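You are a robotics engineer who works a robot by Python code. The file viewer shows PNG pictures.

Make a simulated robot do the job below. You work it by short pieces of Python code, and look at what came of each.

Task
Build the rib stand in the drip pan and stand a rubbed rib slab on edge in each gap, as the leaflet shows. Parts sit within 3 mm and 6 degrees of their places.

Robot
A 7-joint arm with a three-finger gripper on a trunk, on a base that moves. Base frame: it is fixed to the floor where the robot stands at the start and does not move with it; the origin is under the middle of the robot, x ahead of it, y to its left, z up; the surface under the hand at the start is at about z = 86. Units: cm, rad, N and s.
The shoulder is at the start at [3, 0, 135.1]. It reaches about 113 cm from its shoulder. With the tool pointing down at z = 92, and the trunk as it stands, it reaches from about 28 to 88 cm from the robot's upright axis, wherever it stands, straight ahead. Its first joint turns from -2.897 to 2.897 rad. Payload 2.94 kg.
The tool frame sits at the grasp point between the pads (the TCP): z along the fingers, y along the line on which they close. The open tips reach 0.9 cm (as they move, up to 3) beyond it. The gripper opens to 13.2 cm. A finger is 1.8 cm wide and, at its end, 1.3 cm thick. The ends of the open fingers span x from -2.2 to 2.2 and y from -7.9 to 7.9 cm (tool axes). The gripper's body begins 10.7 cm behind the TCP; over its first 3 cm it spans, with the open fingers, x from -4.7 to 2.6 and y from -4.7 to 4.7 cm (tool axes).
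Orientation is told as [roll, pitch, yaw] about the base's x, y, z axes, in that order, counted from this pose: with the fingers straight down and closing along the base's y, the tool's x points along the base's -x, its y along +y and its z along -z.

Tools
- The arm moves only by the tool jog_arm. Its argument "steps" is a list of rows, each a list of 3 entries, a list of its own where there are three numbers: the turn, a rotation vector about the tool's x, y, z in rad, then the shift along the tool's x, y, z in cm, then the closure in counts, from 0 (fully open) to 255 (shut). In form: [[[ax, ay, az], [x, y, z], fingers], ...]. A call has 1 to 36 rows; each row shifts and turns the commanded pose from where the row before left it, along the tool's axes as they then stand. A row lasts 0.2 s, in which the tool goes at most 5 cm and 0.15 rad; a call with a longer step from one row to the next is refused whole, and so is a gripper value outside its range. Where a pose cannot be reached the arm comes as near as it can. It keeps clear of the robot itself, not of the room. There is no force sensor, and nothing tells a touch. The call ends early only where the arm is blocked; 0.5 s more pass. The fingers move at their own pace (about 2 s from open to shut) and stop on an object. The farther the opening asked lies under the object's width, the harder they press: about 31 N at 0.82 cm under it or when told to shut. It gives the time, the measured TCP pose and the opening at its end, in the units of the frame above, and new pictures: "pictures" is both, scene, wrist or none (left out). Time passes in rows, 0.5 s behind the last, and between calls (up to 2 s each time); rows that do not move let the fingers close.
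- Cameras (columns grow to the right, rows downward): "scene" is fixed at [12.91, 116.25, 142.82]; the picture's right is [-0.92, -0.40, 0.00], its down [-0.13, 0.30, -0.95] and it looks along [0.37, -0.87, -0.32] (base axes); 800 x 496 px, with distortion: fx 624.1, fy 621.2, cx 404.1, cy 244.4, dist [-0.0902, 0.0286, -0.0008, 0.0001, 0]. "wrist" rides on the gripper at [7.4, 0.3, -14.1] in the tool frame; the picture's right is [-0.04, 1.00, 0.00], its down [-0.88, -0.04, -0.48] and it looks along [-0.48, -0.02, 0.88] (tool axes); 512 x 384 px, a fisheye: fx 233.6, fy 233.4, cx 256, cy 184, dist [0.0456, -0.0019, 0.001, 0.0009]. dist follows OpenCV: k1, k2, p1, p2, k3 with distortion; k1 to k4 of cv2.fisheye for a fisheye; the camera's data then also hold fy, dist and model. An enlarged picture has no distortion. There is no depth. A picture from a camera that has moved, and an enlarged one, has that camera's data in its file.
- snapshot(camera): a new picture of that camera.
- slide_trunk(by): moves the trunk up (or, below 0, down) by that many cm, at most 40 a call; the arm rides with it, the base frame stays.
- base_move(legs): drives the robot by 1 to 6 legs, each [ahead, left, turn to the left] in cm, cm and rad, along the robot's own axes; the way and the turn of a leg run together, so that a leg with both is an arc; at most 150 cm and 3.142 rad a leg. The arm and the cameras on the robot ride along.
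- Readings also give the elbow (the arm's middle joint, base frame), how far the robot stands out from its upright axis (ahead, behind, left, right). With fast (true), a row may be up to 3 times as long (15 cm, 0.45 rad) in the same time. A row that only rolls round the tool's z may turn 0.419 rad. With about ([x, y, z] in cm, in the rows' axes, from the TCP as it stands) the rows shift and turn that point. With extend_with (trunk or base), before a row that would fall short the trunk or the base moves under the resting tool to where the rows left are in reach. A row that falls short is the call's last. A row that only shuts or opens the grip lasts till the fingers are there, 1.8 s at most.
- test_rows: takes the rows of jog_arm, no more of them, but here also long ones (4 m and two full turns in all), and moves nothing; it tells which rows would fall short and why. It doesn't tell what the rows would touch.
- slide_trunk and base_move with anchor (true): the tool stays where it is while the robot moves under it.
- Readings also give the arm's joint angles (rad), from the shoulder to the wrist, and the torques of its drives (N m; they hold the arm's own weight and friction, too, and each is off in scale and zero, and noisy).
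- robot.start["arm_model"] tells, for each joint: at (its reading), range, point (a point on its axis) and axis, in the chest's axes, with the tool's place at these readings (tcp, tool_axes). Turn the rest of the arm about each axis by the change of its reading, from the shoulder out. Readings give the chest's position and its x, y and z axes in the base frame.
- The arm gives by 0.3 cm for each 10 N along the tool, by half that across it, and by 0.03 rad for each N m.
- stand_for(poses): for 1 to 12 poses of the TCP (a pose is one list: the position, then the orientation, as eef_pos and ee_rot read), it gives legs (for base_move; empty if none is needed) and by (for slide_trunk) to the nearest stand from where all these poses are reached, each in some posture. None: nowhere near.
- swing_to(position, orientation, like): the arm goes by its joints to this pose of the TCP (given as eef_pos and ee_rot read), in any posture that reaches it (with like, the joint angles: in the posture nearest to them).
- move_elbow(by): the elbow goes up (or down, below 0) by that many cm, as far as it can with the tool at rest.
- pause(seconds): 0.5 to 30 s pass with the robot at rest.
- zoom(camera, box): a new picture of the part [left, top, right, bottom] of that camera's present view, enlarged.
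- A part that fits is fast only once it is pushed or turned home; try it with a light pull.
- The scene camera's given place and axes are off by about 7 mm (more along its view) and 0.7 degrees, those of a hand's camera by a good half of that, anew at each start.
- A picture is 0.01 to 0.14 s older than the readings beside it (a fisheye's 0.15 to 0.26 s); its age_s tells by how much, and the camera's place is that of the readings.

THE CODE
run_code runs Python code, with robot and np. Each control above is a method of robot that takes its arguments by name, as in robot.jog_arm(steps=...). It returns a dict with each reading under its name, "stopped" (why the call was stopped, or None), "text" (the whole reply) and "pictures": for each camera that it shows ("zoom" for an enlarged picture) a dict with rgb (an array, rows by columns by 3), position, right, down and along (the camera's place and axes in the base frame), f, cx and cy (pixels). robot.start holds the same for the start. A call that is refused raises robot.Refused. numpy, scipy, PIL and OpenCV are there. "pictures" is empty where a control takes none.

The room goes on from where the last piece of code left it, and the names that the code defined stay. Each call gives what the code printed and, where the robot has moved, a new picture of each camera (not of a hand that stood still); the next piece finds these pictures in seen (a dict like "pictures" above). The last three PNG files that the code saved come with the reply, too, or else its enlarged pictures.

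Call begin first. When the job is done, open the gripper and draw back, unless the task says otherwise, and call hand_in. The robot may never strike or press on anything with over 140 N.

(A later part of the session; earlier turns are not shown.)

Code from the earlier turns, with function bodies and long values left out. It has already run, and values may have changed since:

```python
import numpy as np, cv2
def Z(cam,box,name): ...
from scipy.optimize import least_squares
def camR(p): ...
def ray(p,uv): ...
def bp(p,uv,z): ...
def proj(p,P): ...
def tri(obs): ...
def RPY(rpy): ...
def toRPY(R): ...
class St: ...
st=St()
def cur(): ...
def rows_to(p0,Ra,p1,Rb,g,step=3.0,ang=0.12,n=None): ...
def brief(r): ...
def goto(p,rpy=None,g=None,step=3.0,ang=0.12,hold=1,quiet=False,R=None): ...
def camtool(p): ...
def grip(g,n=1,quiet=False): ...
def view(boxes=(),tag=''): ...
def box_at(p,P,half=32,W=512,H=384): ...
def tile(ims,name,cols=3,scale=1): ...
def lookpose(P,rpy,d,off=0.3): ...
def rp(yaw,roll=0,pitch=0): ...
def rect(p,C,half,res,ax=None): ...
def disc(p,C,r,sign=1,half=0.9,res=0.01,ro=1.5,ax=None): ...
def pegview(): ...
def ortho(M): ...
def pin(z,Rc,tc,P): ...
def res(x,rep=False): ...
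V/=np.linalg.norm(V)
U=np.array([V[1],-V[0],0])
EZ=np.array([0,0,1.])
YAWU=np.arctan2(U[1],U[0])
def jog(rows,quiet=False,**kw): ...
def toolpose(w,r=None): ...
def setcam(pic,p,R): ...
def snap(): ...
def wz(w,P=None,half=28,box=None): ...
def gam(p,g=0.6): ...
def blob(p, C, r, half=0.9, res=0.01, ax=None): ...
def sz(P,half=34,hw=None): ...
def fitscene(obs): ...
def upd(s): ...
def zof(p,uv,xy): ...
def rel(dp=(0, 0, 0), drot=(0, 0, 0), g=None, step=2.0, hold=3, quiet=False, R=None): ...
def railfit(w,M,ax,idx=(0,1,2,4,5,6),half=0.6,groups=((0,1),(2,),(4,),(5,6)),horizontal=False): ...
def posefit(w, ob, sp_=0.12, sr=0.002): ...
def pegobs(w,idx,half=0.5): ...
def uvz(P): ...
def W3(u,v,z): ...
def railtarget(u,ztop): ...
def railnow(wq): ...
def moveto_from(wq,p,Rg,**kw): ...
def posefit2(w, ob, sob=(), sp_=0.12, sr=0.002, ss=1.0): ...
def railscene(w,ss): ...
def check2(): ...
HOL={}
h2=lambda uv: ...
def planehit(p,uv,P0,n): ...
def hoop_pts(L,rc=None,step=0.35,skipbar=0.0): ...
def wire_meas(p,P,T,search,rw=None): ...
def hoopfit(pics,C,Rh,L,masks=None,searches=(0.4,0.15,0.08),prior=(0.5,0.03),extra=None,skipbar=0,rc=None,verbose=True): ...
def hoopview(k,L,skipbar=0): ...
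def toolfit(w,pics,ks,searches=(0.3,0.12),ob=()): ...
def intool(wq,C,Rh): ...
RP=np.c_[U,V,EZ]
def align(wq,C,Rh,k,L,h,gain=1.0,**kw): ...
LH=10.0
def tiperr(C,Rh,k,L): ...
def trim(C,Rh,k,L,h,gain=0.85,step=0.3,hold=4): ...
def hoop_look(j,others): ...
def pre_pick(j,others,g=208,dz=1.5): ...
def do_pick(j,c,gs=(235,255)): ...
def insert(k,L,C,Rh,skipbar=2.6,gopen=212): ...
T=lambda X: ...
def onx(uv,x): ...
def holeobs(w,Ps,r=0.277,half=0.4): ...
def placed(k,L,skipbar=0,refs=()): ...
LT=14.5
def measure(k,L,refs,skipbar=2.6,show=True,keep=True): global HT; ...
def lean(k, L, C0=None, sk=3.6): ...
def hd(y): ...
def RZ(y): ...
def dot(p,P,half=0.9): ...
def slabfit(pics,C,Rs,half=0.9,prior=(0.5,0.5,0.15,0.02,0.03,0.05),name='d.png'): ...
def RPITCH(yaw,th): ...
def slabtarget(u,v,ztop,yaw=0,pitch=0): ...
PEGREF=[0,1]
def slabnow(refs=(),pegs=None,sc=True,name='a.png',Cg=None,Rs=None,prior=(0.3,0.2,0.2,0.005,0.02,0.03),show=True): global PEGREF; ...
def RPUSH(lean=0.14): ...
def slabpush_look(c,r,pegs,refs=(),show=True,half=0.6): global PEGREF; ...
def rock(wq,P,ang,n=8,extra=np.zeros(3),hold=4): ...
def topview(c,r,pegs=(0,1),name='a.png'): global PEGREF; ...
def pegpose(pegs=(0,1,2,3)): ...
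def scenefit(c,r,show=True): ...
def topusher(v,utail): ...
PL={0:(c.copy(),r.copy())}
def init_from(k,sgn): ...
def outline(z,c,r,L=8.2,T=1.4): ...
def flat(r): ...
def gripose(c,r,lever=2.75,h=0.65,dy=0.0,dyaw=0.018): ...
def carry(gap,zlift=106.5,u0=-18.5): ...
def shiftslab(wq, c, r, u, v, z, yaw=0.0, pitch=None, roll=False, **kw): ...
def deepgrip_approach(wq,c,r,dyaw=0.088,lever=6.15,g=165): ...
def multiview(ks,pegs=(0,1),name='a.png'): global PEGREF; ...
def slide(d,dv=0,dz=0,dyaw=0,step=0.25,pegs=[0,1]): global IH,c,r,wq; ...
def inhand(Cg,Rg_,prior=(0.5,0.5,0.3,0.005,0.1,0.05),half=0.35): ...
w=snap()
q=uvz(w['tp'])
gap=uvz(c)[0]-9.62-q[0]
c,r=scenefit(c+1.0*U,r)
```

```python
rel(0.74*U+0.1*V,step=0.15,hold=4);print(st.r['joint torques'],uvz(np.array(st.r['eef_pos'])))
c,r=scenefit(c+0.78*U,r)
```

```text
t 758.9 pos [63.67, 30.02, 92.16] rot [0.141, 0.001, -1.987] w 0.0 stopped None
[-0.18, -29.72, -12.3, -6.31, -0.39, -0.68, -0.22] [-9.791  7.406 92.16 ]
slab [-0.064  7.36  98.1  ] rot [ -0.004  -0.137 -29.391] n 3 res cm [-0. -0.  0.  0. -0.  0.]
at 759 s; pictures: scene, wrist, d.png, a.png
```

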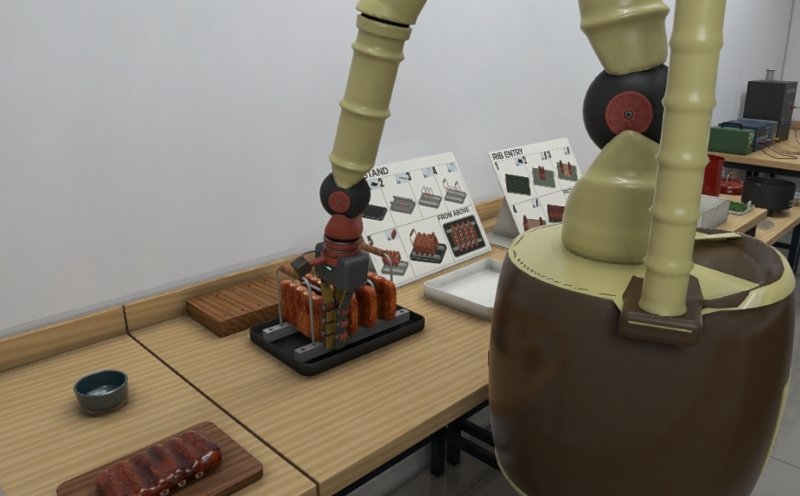

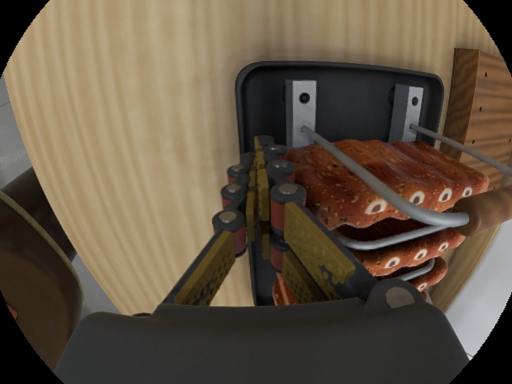

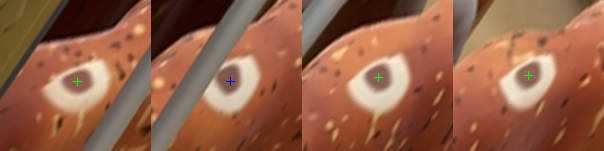

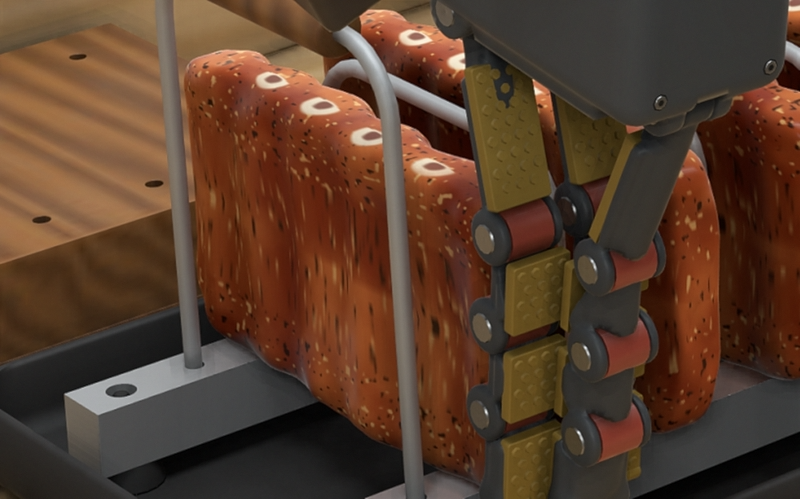

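```python
PL[3]=(c,r)
rel(-4*U,step=1,hold=0,quiet=True);rel(-3*U+18*EZ,step=3,hold=0,quiet=True)
goto(W3(-17,0,116),R=RPY([0,0,YAWU]),g=20,hold=4)
for k,L in ((1,LT),(5,LT)):
    print(k,lean(k,L))
```

```text
t 767.2 pos [54.37, 26.23, 115.65] rot [0.002, 0.0, -0.407] w 12.15 stopped None
hoop 1 lean mrad -57.2 foot shift -0.083 inliers 24
1 -0.057154630964586464
hoop 5 lean mrad -15.0 foot shift 0.043 inliers 72
5 -0.014978896808209604
at 767 s; pictures: scene, wrist, 1684_zoom.png, 1685_zoom.png
```

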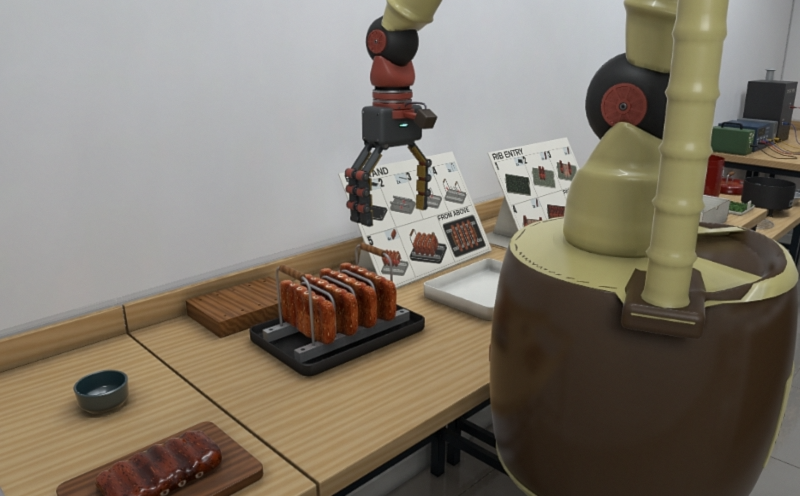

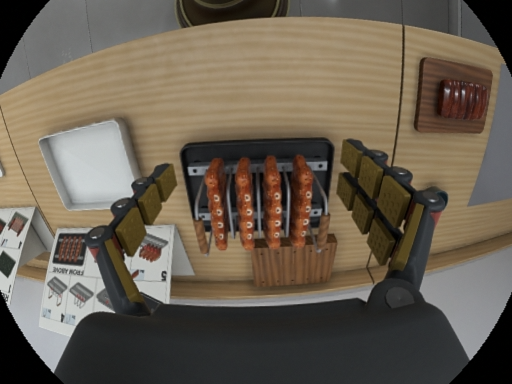

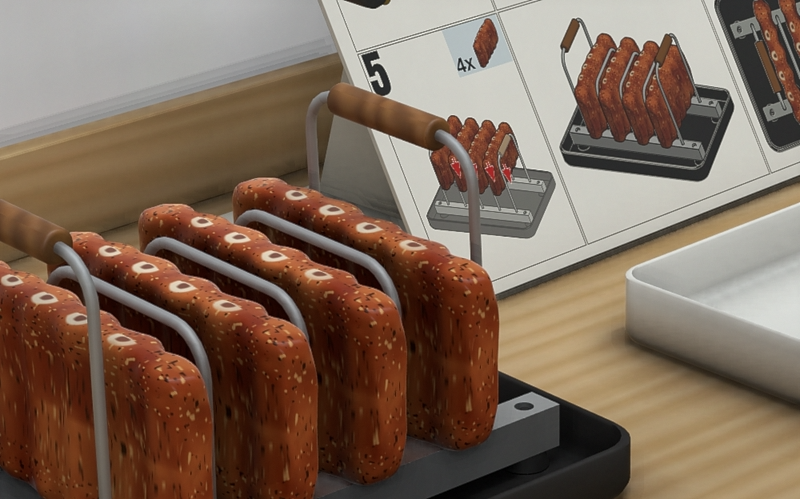

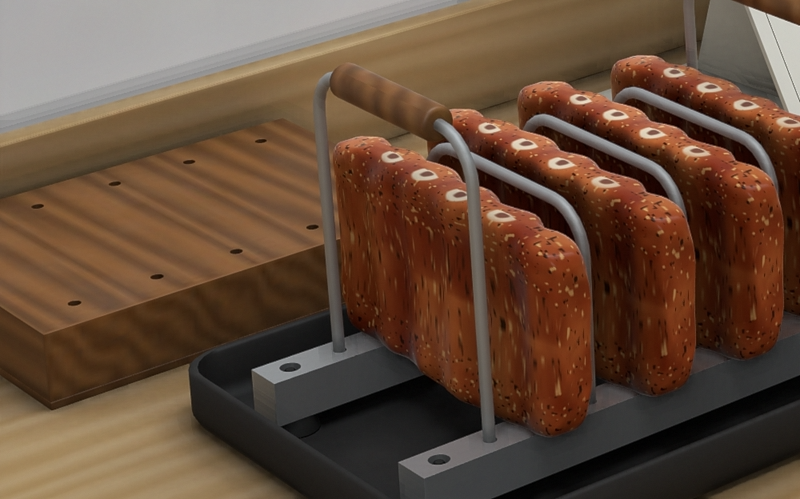

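```python
def hview(k,L,pegs,u=-13,z=113):
    global PEGREF
    v=uvz(HOL[0,k])[1]
    goto(W3(u,v-0.3,z),R=RPY([0,0,YAWU]),g=20,hold=5,quiet=True)
    PEGREF=pegs;w=snap();ob=holeobs(w,[],half=0.5);wq=posefit2(w,ob) if ob else w
    zz=wz(wq,W3(-1,v,96.5),58);print('cam',uvz(wq['position']))
    im=zz['rgb'].copy();F=(HOL[0,k]+HOL[1,k])/2
    top=uvz(F)[2]+L-1.7
    P=[W3(-5.49,v,89.32),W3(-5.49,v,top-1),W3(-4.5,v,top),W3(4.5,v,top),W3(5.49,v,top-1),W3(5.49,v,89.32)]
    cv2.polylines(im,[np.int32(np.round(proj(zz,np.array(P))))],False,(0,255,0),1)
    return wq,zz,im
w1,z1,i1=hview(1,LT,[0,2]);w5,z5,i5=hview(5,LT,[1,3])
tile([i1,i5],'a.png',2,1.5)
```

```text
posefit d [-0.061 -0.013  0.033] [-0.288 -0.002 -0.544] res (sigma) [ 0.1 -0.1 -0.1  0.1]
cam [-20.121  -9.878 127.137]
posefit d [-0.027  0.118  0.04 ] [ 0.612 -0.271 -0.517] res (sigma) [ 0.2 -0.2 -0.2  0.2]
cam [-20.051   9.845 127.034]
at 773 s; pictures: scene, wrist, a.png
```

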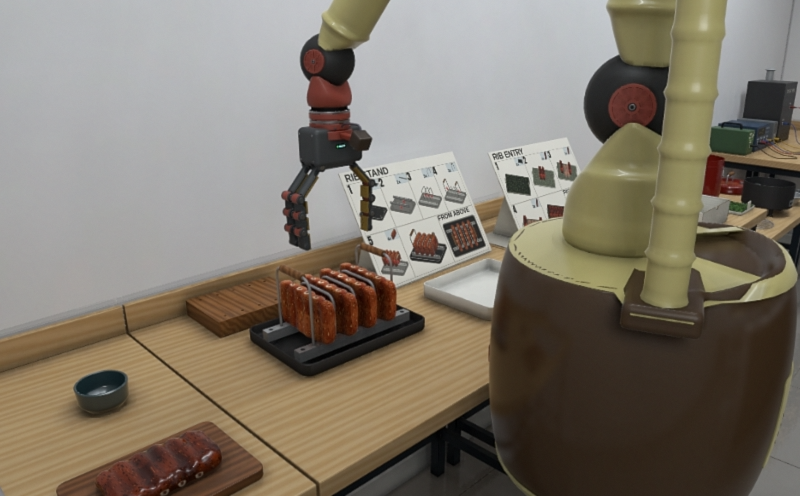

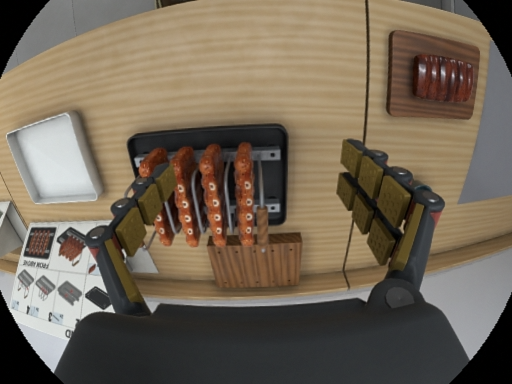

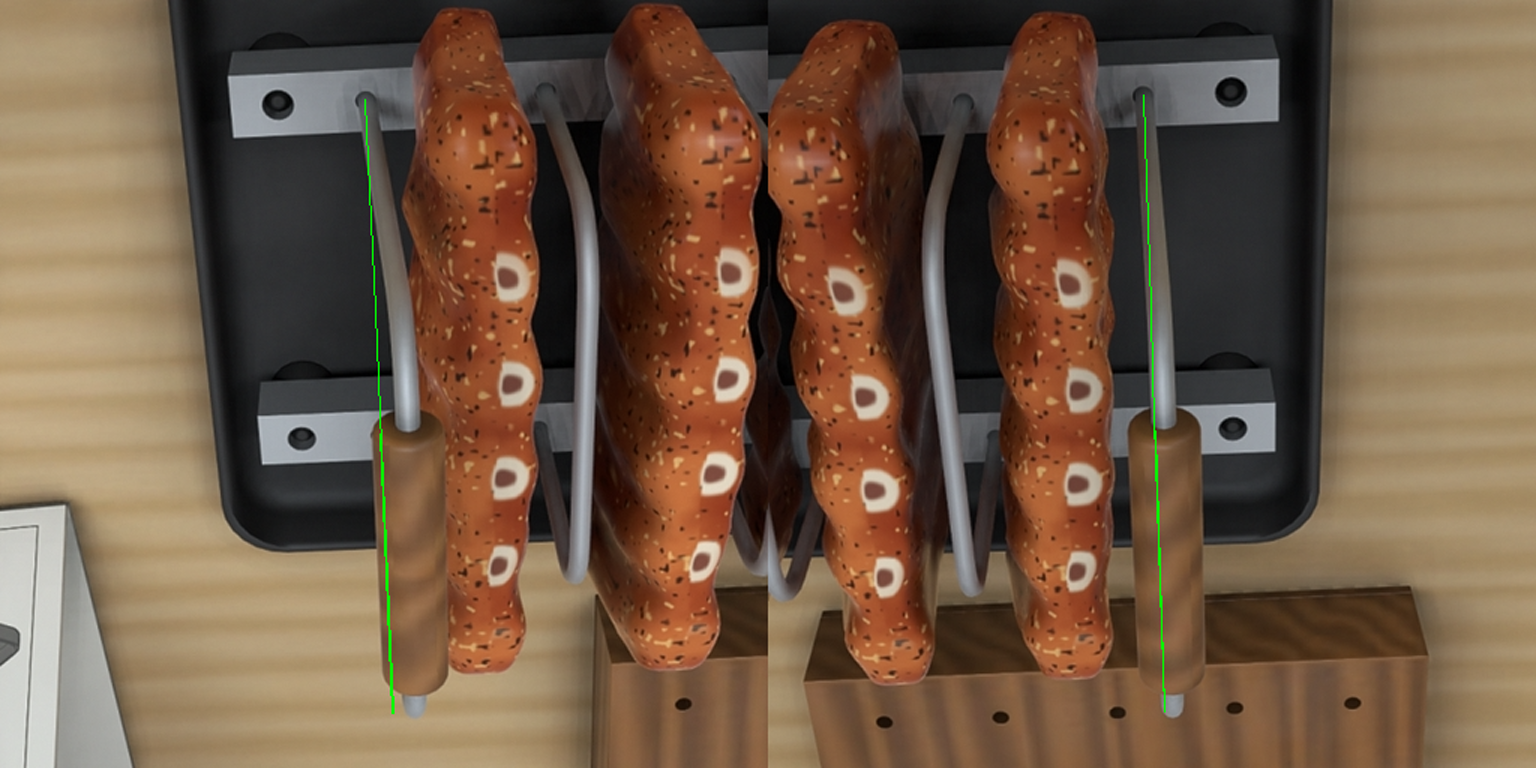

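```python
goto(W3(-4,0,114),R=RPY([0,0,YAWU]),g=195,hold=0,quiet=True)
goto(W3(0,-9.21,108),R=RPY([0,0,YAWU]),g=195,hold=3,quiet=True)
goto(W3(0,-9.21,103.7),step=1.0,R=RPY([0,0,YAWU]),hold=5)
def hnow(k=1,pegs=(0,2)):
    global PEGREF
    v=uvz(HOL[0,k])[1]
    PEGREF=list(pegs);w=snap();ob=holeobs(w,[],half=0.5);wq=posefit2(w,ob) if ob else w
    print('tcp',uvz(wq['tp']),'raw',uvz(w['tp']))
    zz=wz(wq,W3(-1,v,99),75);im=zz['rgb'].copy();top=102.12
    P=[W3(-5.49,v,89.32),W3(-5.49,v,top-1),W3(-4.5,v,top),W3(4.5,v,top),W3(5.49,v,top-1),W3(5.49,v,89.32)]
    cv2.polylines(im,[np.int32(np.round(proj(zz,np.array(P))))],False,(0,255,0),1)
    s=sz(W3(0,v,101),24);ims=s['rgb'].copy()
    cv2.polylines(ims,[np.int32(np.round(proj(s,np.array(P))))],False,(0,255,0),1)
    tile([ims,im],'a.png',2);return wq,zz
wq,zz=hnow()
```

```text
t 779.4 pos [65.88, 11.02, 103.7] rot [0.0, 0.003, -0.416] w 3.09 stopped None
weak peg 2 0.46 0.31
posefit d [ 0.025 -0.074  0.009] [-0.298 -0.087  0.132] res (sigma) [-0.  0.]
tcp [  0.002  -9.142 103.754] raw [ -0.051  -9.085 103.745]
at 779 s; pictures: scene, wrist, a.png
```

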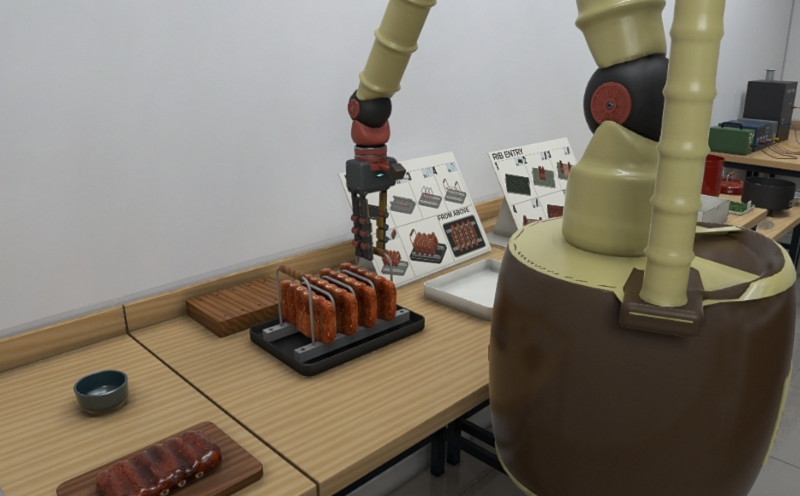

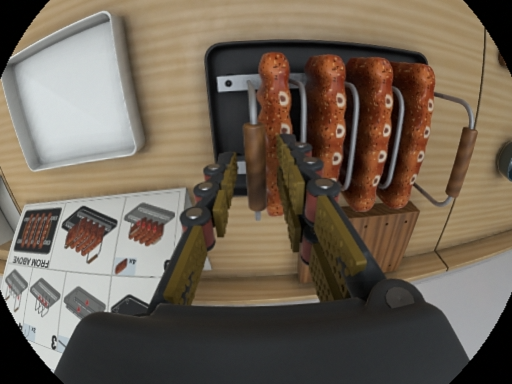

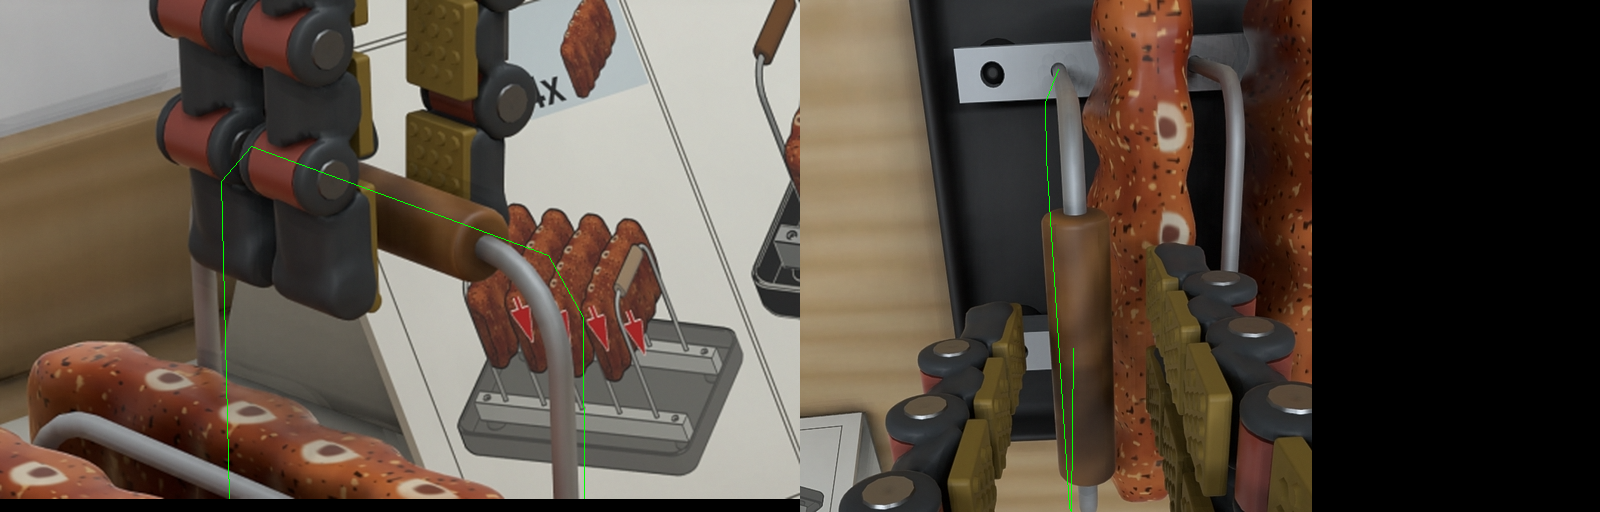

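```python
rel(-0.2*V,step=0.1,hold=2,quiet=True)
for g in (210,218,226,233): grip(g,1,True)
grip(240,3)
rel(-0.42*V,drot=0.0*U,step=0.1,hold=4);print(st.r['joint torques'])
wq,zz=hnow()
```

```text
t 784.0 pos [65.81, 10.72, 103.9] rot [-0.002, 0.008, -0.411] w 1.5 stopped None
t 785.9 pos [65.6, 10.38, 103.88] rot [-0.001, 0.006, -0.411] w 1.5 stopped None
[0.18, -35.79, -13.86, -9.4, -0.52, -0.28, -0.12]
weak peg 2 0.34 0.34
posefit d [ 0.026  0.048 -0.005] [ 0.193 -0.114 -0.078] res (sigma) [0. 0.]
tcp [ -0.085  -9.711 103.801] raw [ -0.09   -9.765 103.805]
at 786 s; pictures: scene, wrist, a.png
```

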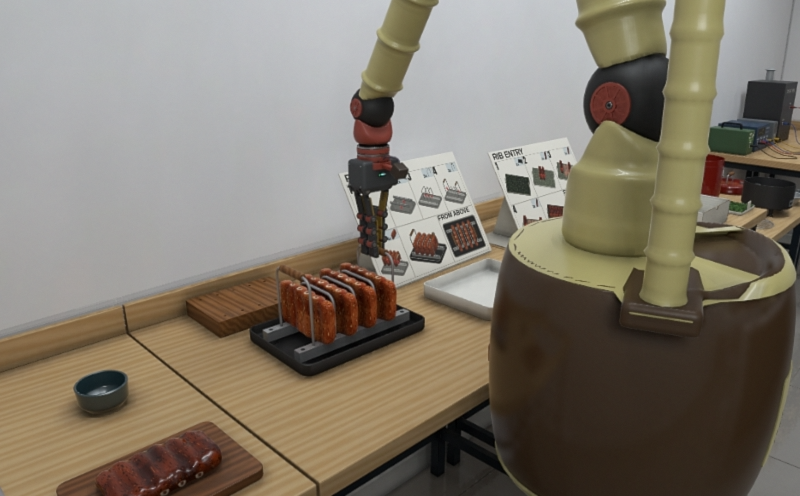

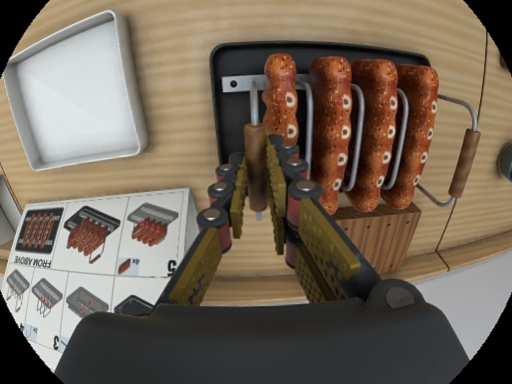

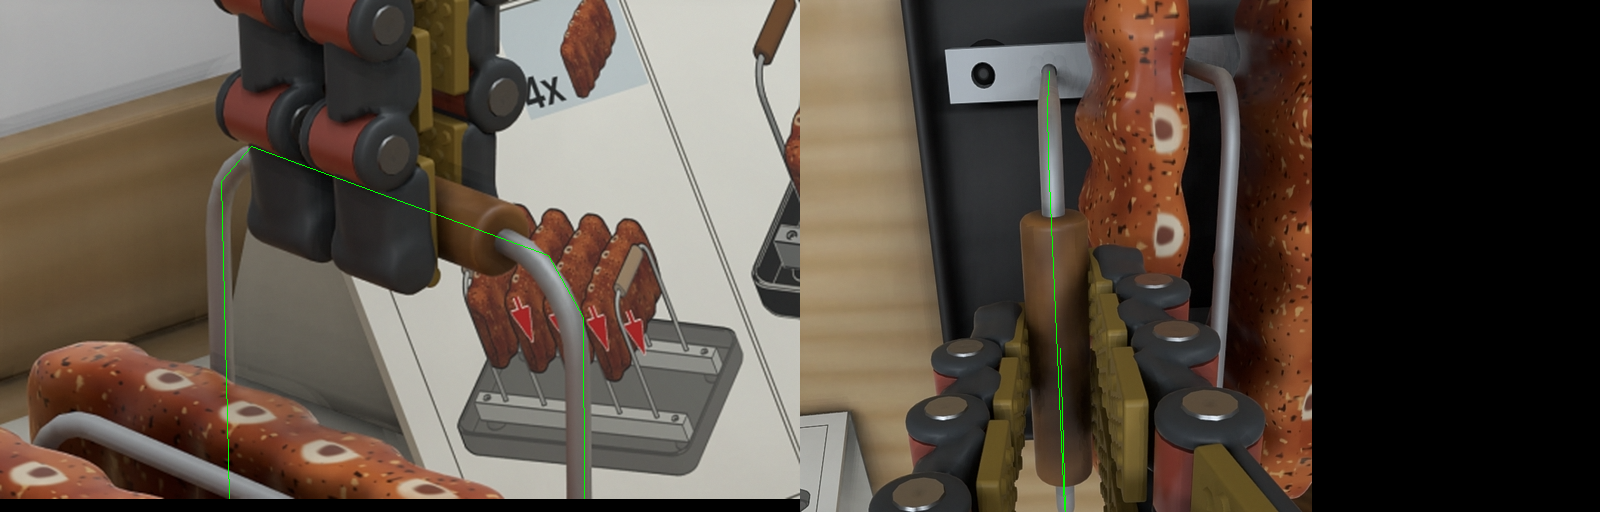

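```python
rel(-0.15*EZ-0.03*V,step=0.08,hold=3,quiet=True)
rel(0.12*EZ,step=0.08,hold=2,quiet=True)
for g in (231,224,216,205): grip(g,3,True)
grip(195,3)
robot.pause(seconds=2)
wq,zz=hnow()
```

```text
t 793.6 pos [65.49, 10.4, 103.86] rot [-0.005, 0.007, -0.411] w 3.08 stopped None
posefit d [0.011 0.015 0.003] [ 0.052 -0.057 -0.081] res (sigma) [ 0. -0. -0.  0.]
tcp [ -0.12   -9.755 103.834] raw [ -0.124  -9.773 103.831]
at 796 s; pictures: scene, wrist, a.png
```

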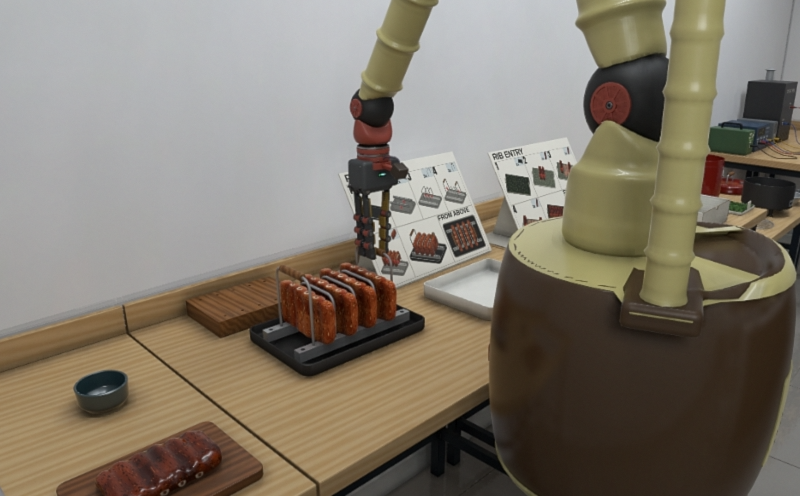

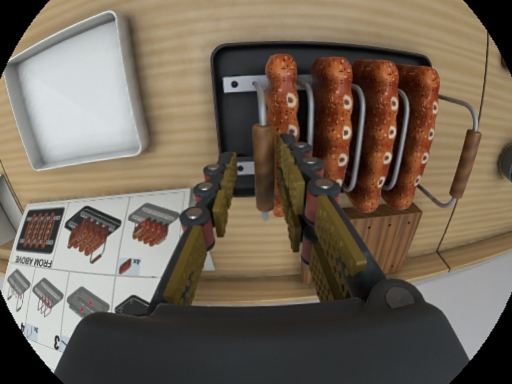

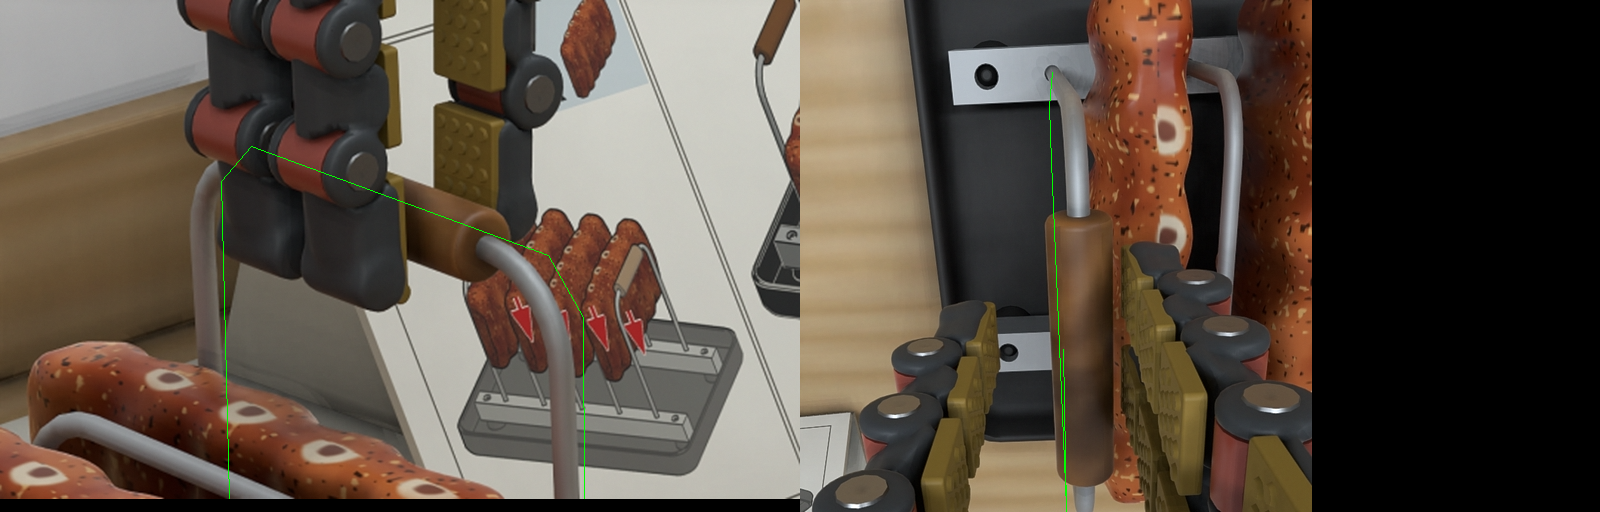

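```python
rel(0.35*V,step=0.15,hold=2,quiet=True)
for g in (208,216,224,232): grip(g,1,True)
grip(240,3,True)
rel(-0.56*V,step=0.1,hold=4);print(st.r['joint torques'])
wq,zz=hnow()
```

```text
t 803.5 pos [65.7, 10.22, 103.71] rot [0.002, 0.004, -0.412] w 1.5 stopped None
[0.68, -32.4, -12.87, -9.55, -0.47, -0.14, -0.18]
weak peg 2 0.28 0.34
posefit d [-0.06   0.042 -0.005] [ 0.167  0.234 -0.067] res (sigma) [ 0. -0.]
tcp [ -0.023  -9.9   103.702] raw [  0.049  -9.914 103.707]
at 804 s; pictures: scene, wrist, a.png
```

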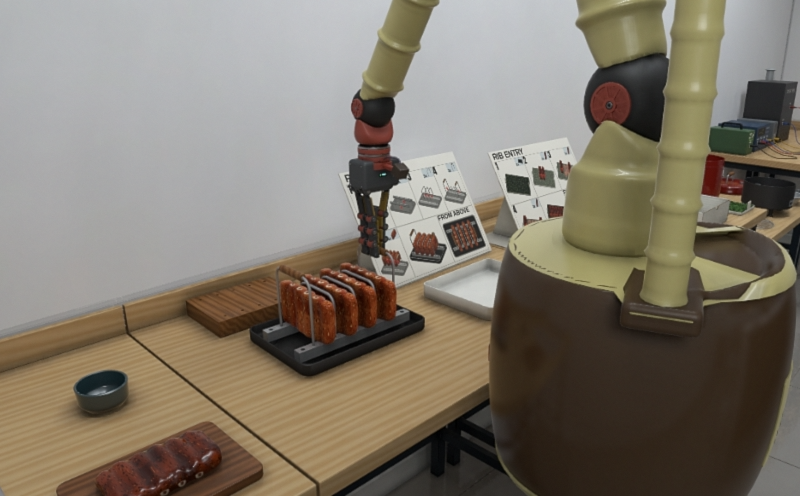

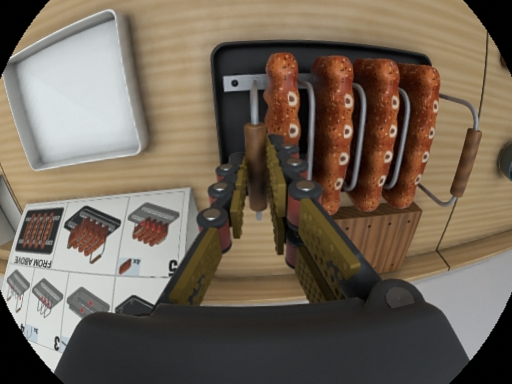

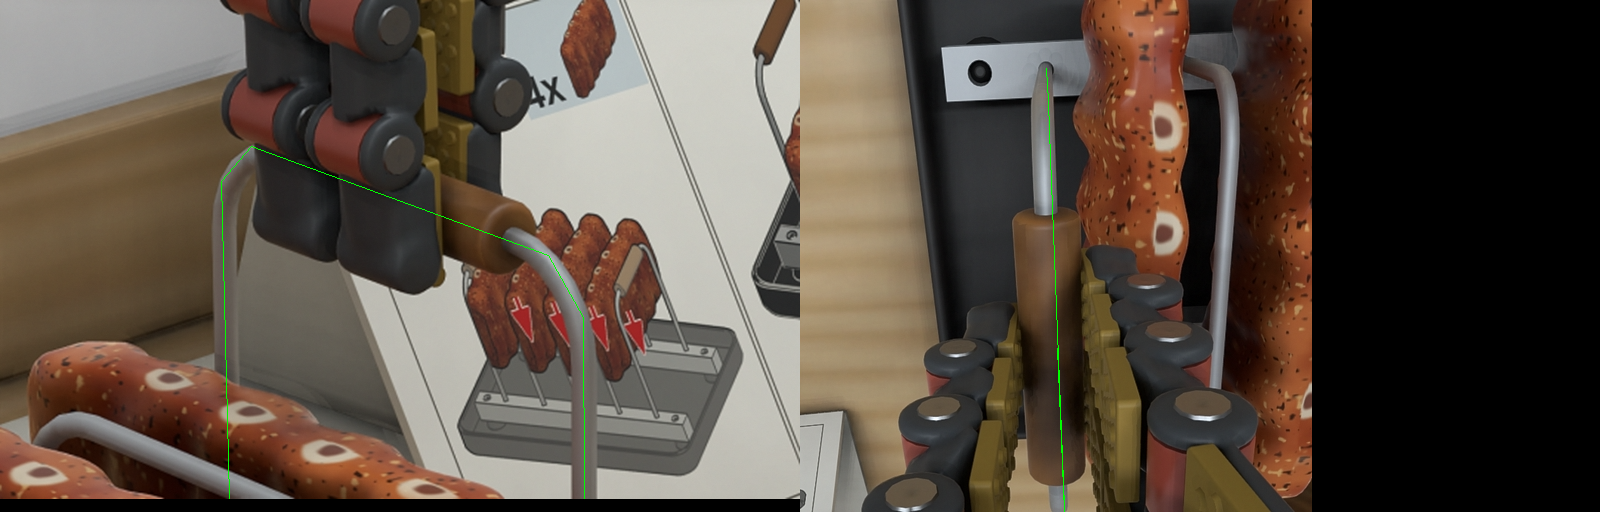

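```python
for g in (231,224,216,205): grip(g,3,True)
grip(195,3)
robot.pause(seconds=4)
wq,zz=hnow()
```

```text
t 808.9 pos [65.65, 10.05, 103.82] rot [0.0, 0.004, -0.412] w 3.03 stopped None
weak peg 2 0.64 0.82
posefit d [-0.062  0.038 -0.005] [ 0.155  0.243 -0.059] res (sigma) [ 0. -0.]
tcp [  0.015 -10.006 103.818] raw [  0.087 -10.016 103.822]
at 813 s; pictures: scene, wrist, a.png
```

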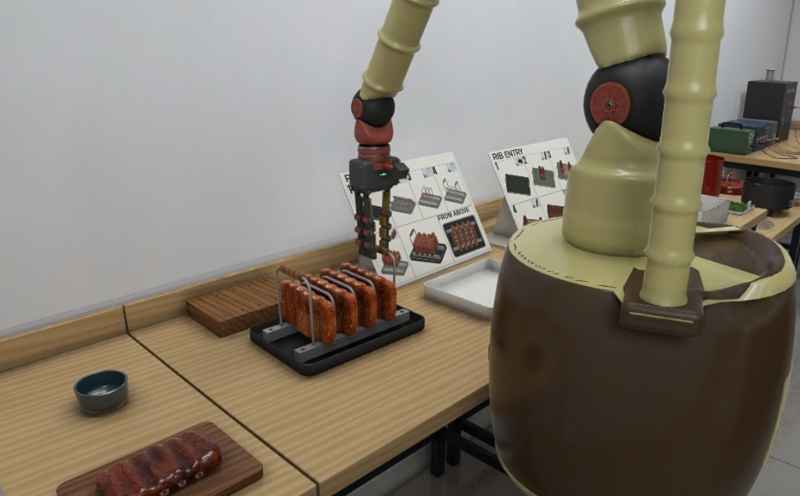

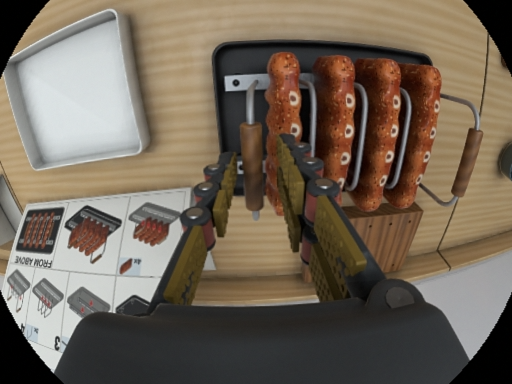

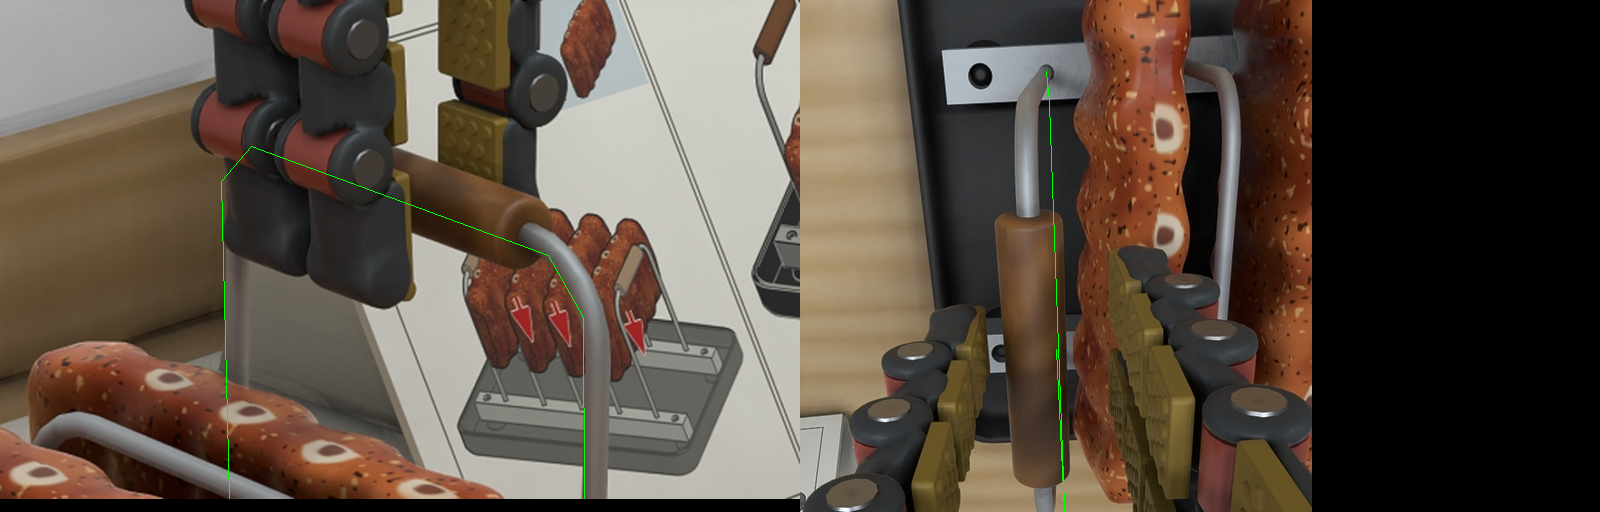

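```python
def htop(k=1,show=True,guess=None):
    v=uvz(HOL[0,k])[1];s=sz(W3(-4.5,v,100.3),12)
    Q,T=hoop_pts(3.3,skipbar=3.9,step=0.15);mk=Q[:,0]<0;Q=Q[mk];T=T[mk]
    P=np.array([W3(q[0],v,102.12+q[2]) for q in Q]);wgt=(P[:,2]-88.5)/13.6;best=None
    for d0 in ([-0.55,-0.3,0,0.3,0.55] if guess is None else [guess]):
        d=d0
        for se in (0.2,0.08):
            o=wire_meas(s,P+np.outer(wgt*d,V),T@RP.T,se)
            if len(o)<5: break
            i=[x[0] for x in o];uv=np.array([x[1] for x in o]);n=np.array([x[2] for x in o]);sc=np.array([x[4] for x in o])
            so=least_squares(lambda x:((proj(s,P[i]+np.outer(wgt[i]*x[0],V))-uv)*n).sum(1)/sc/0.015,[d],loss='cauchy');d=so.x[0]
        else:
            inl=(abs(so.fun)<1.5).sum()
            if best is None or inl>best[0]: best=(inl,d)
    im=s['rgb'].copy()
    for q in proj(s,P+np.outer(wgt*best[1],V)): cv2.circle(im,tuple(np.int32(np.round(q))),2,(0,255,0),-1)
    if show: tile([im],'a.png')
    print('top offset v',round(best[1],3),'inl',best[0],'t',st.r['t']);return best[1]
d_out=htop()
```

```text
top offset v -0.441 inl 13 t 808.9
at 813 s; pictures: a.png
```

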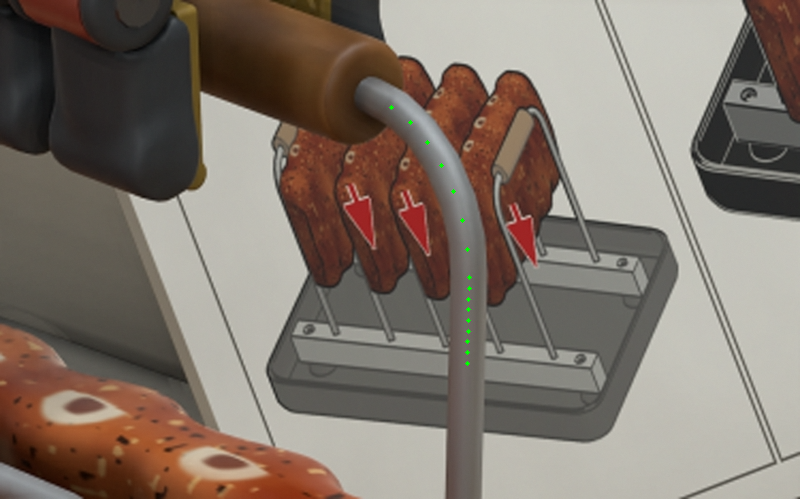

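```python
rel(-0.33*V,step=0.1,hold=2,quiet=True)
for g in (205,213,220): grip(g,2,True)
print(st.r['grip_width']);htop(show=False)
for i in range(3):
    rel(0.18*V,step=0.03,hold=3,quiet=True);d=htop(show=(i==2));print('   true',round(d-0.125,3),uvz(np.array(st.r['eef_pos'])))
```

```text
1.85
top offset v -0.439 inl 13 t 816.5
top offset v -0.428 inl 13 t 818.4
   true -0.553 [ -0.071 -10.194 103.81 ]
top offset v -0.154 inl 14 t 820.3
   true -0.279 [ -0.293  -9.887 103.72 ]
top offset v -0.073 inl 15 t 822.2
   true -0.198 [ -0.08  -9.75 103.74]
at 822 s; pictures: scene, wrist, a.png
```

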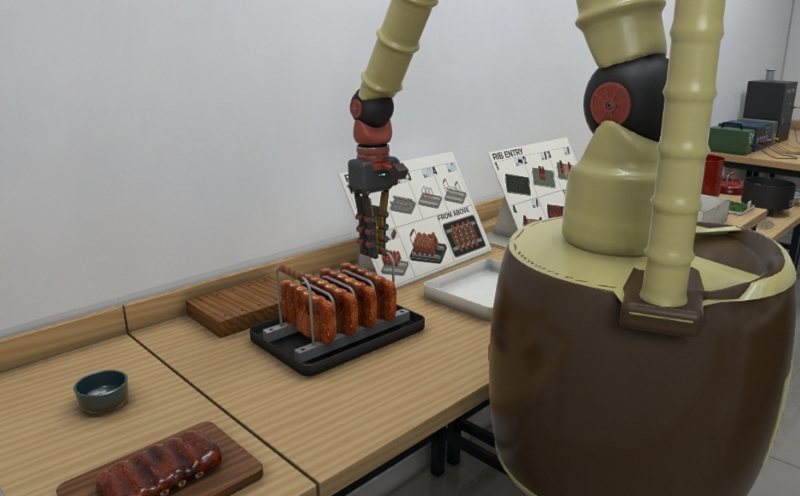

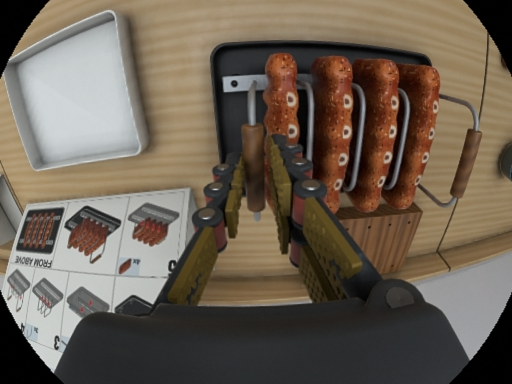

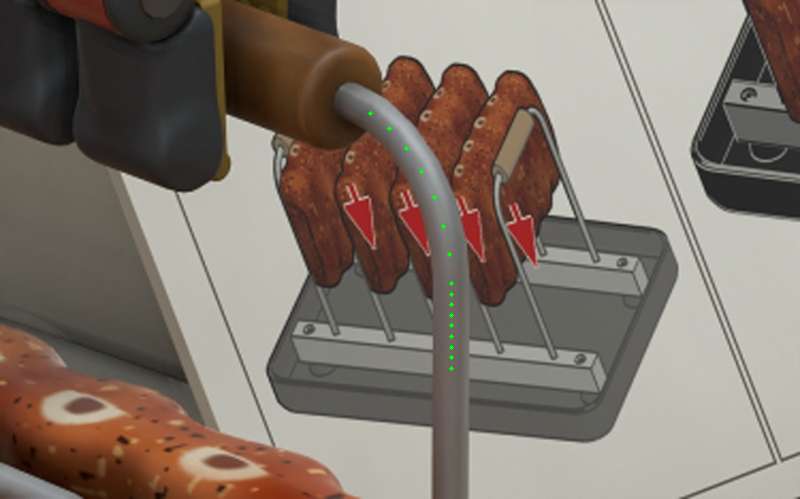

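```python
for i in range(12):
    stp=0.08 if d-0.125<-0.1 else 0.04
    rel(stp*V,step=0.02,hold=2,quiet=True);d=htop(show=False,guess=None);print('   true',round(d-0.125,3))
    if d-0.125>=0.065: break
wq,zz=hnow()
```

```text
top offset v 0.03 inl 15 t 823.5
   true -0.095
top offset v 0.033 inl 15 t 824.4
   true -0.092
top offset v 0.119 inl 15 t 825.3
   true -0.006
top offset v 0.118 inl 15 t 826.2
   true -0.007
top offset v 0.215 inl 15 t 827.1
   true 0.09
weak peg 2 0.28 0.33
posefit d [-0.051  0.    -0.001] [ 0.001  0.204 -0.005] res (sigma) [-0. -0.]
tcp [ -0.057  -9.476 103.644] raw [ -0.01   -9.456 103.645]
at 827 s; pictures: scene, wrist, a.png
```

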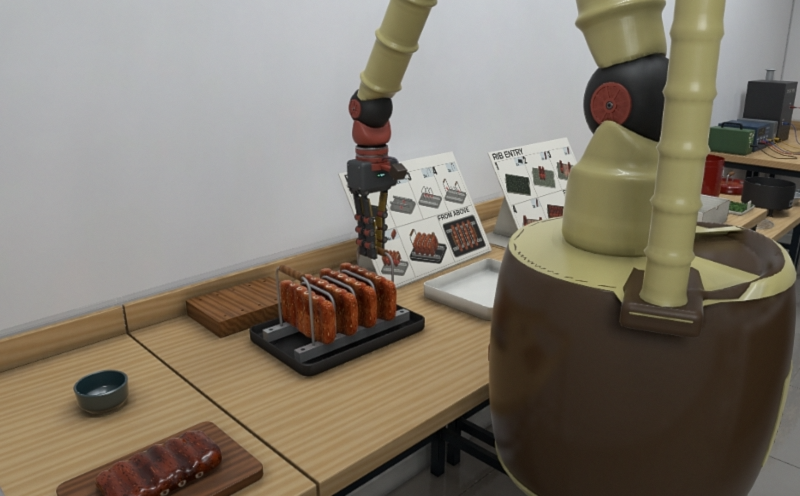

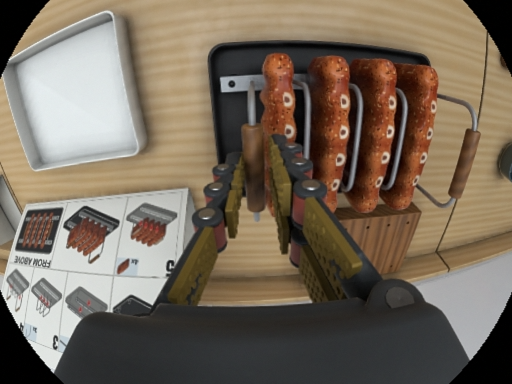

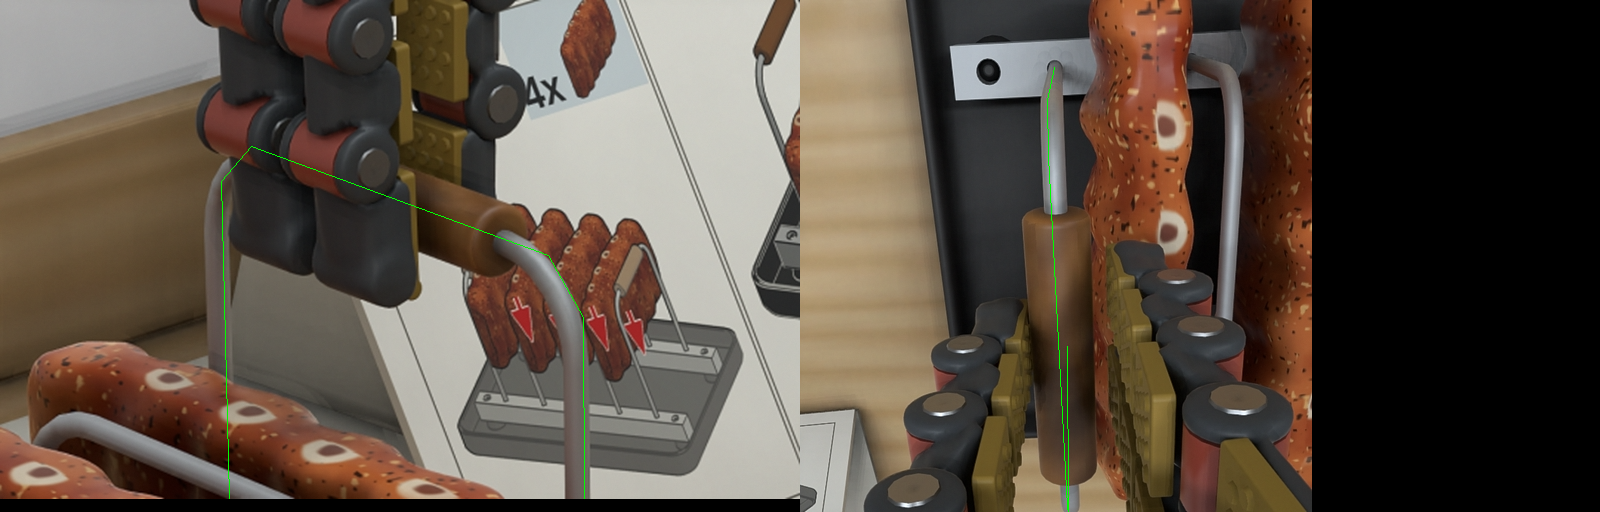

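```python
htop(show=False)
grip(213,3,True);htop(show=False)
st.r=robot.pause(seconds=3);htop(show=False)
st.r=robot.pause(seconds=6);htop(show=False)
wq,zz=hnow()
```

```text
top offset v 0.215 inl 14 t 827.1
top offset v 0.238 inl 14 t 827.9
top offset v 0.383 inl 15 t 830.9
top offset v 0.383 inl 15 t 836.9
weak peg 2 0.4 0.25
posefit d [-0.053 -0.007  0.   ] [-0.029  0.215  0.008] res (sigma) [-0. -0.]
tcp [ -0.069  -9.528 103.747] raw [ -0.023  -9.501 103.746]
at 837 s; pictures: scene, wrist, a.png
```

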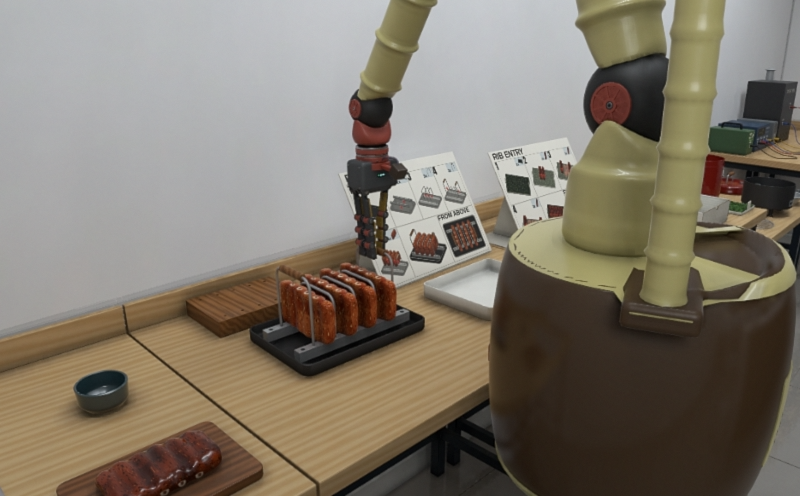

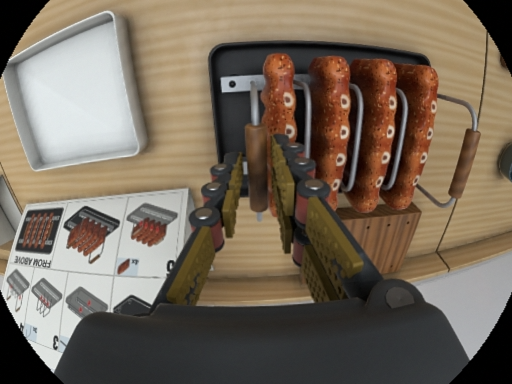

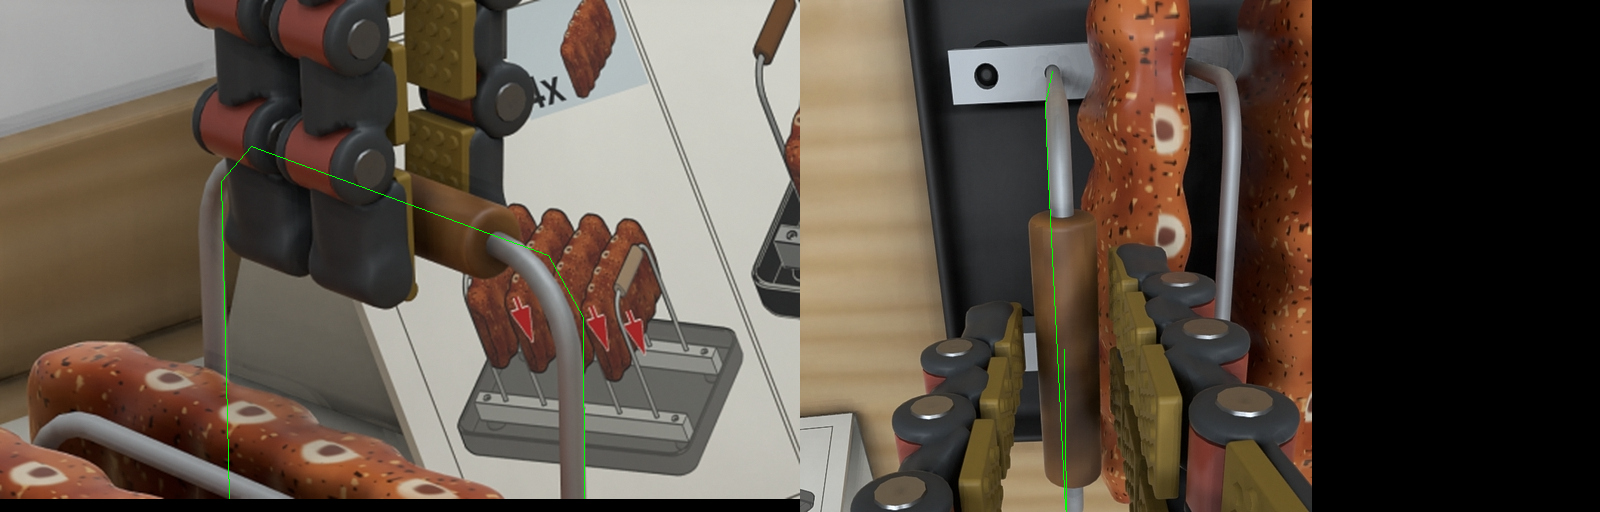

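```python
grip(190,3,True)
rel(6*EZ,step=0.8,hold=1,quiet=True);htop(show=False)
goto(W3(-13,-10.1,113),R=RPY([0,0,YAWU]),g=20,hold=3,quiet=True)
st.r=robot.pause(seconds=30);htop(show=False)
w1,z1,i1=hview(1,LT,[0,2]);w3,z3,i3=hview(3,LH,[0,1]);w5,z5,i5=hview(5,LT,[1,3])
tile([i1,i3,i5],'a.png',3)
```

```text
top offset v 0.384 inl 15 t 840.1
top offset v 0.383 inl 15 t 872.4
posefit d [ 0.053 -0.014  0.079] [-0.379 -0.881 -0.338] res (sigma) [ 0.1 -0.1 -0.1  0.2]
cam [-20.093  -9.894 126.872]
posefit d [-0.064  0.056  0.013] [ 0.658  0.271 -0.691] res (sigma) [-0.  -0.1  0.   0. ]
cam [-20.066  -0.2   127.109]
posefit d [-0.012 -0.046 -0.009] [-0.235  0.243 -1.535] res (sigma) [ 0.2  0.  -0.3 -0. ]
cam [-19.863   9.618 126.849]
at 878 s; pictures: scene, wrist, a.png
```

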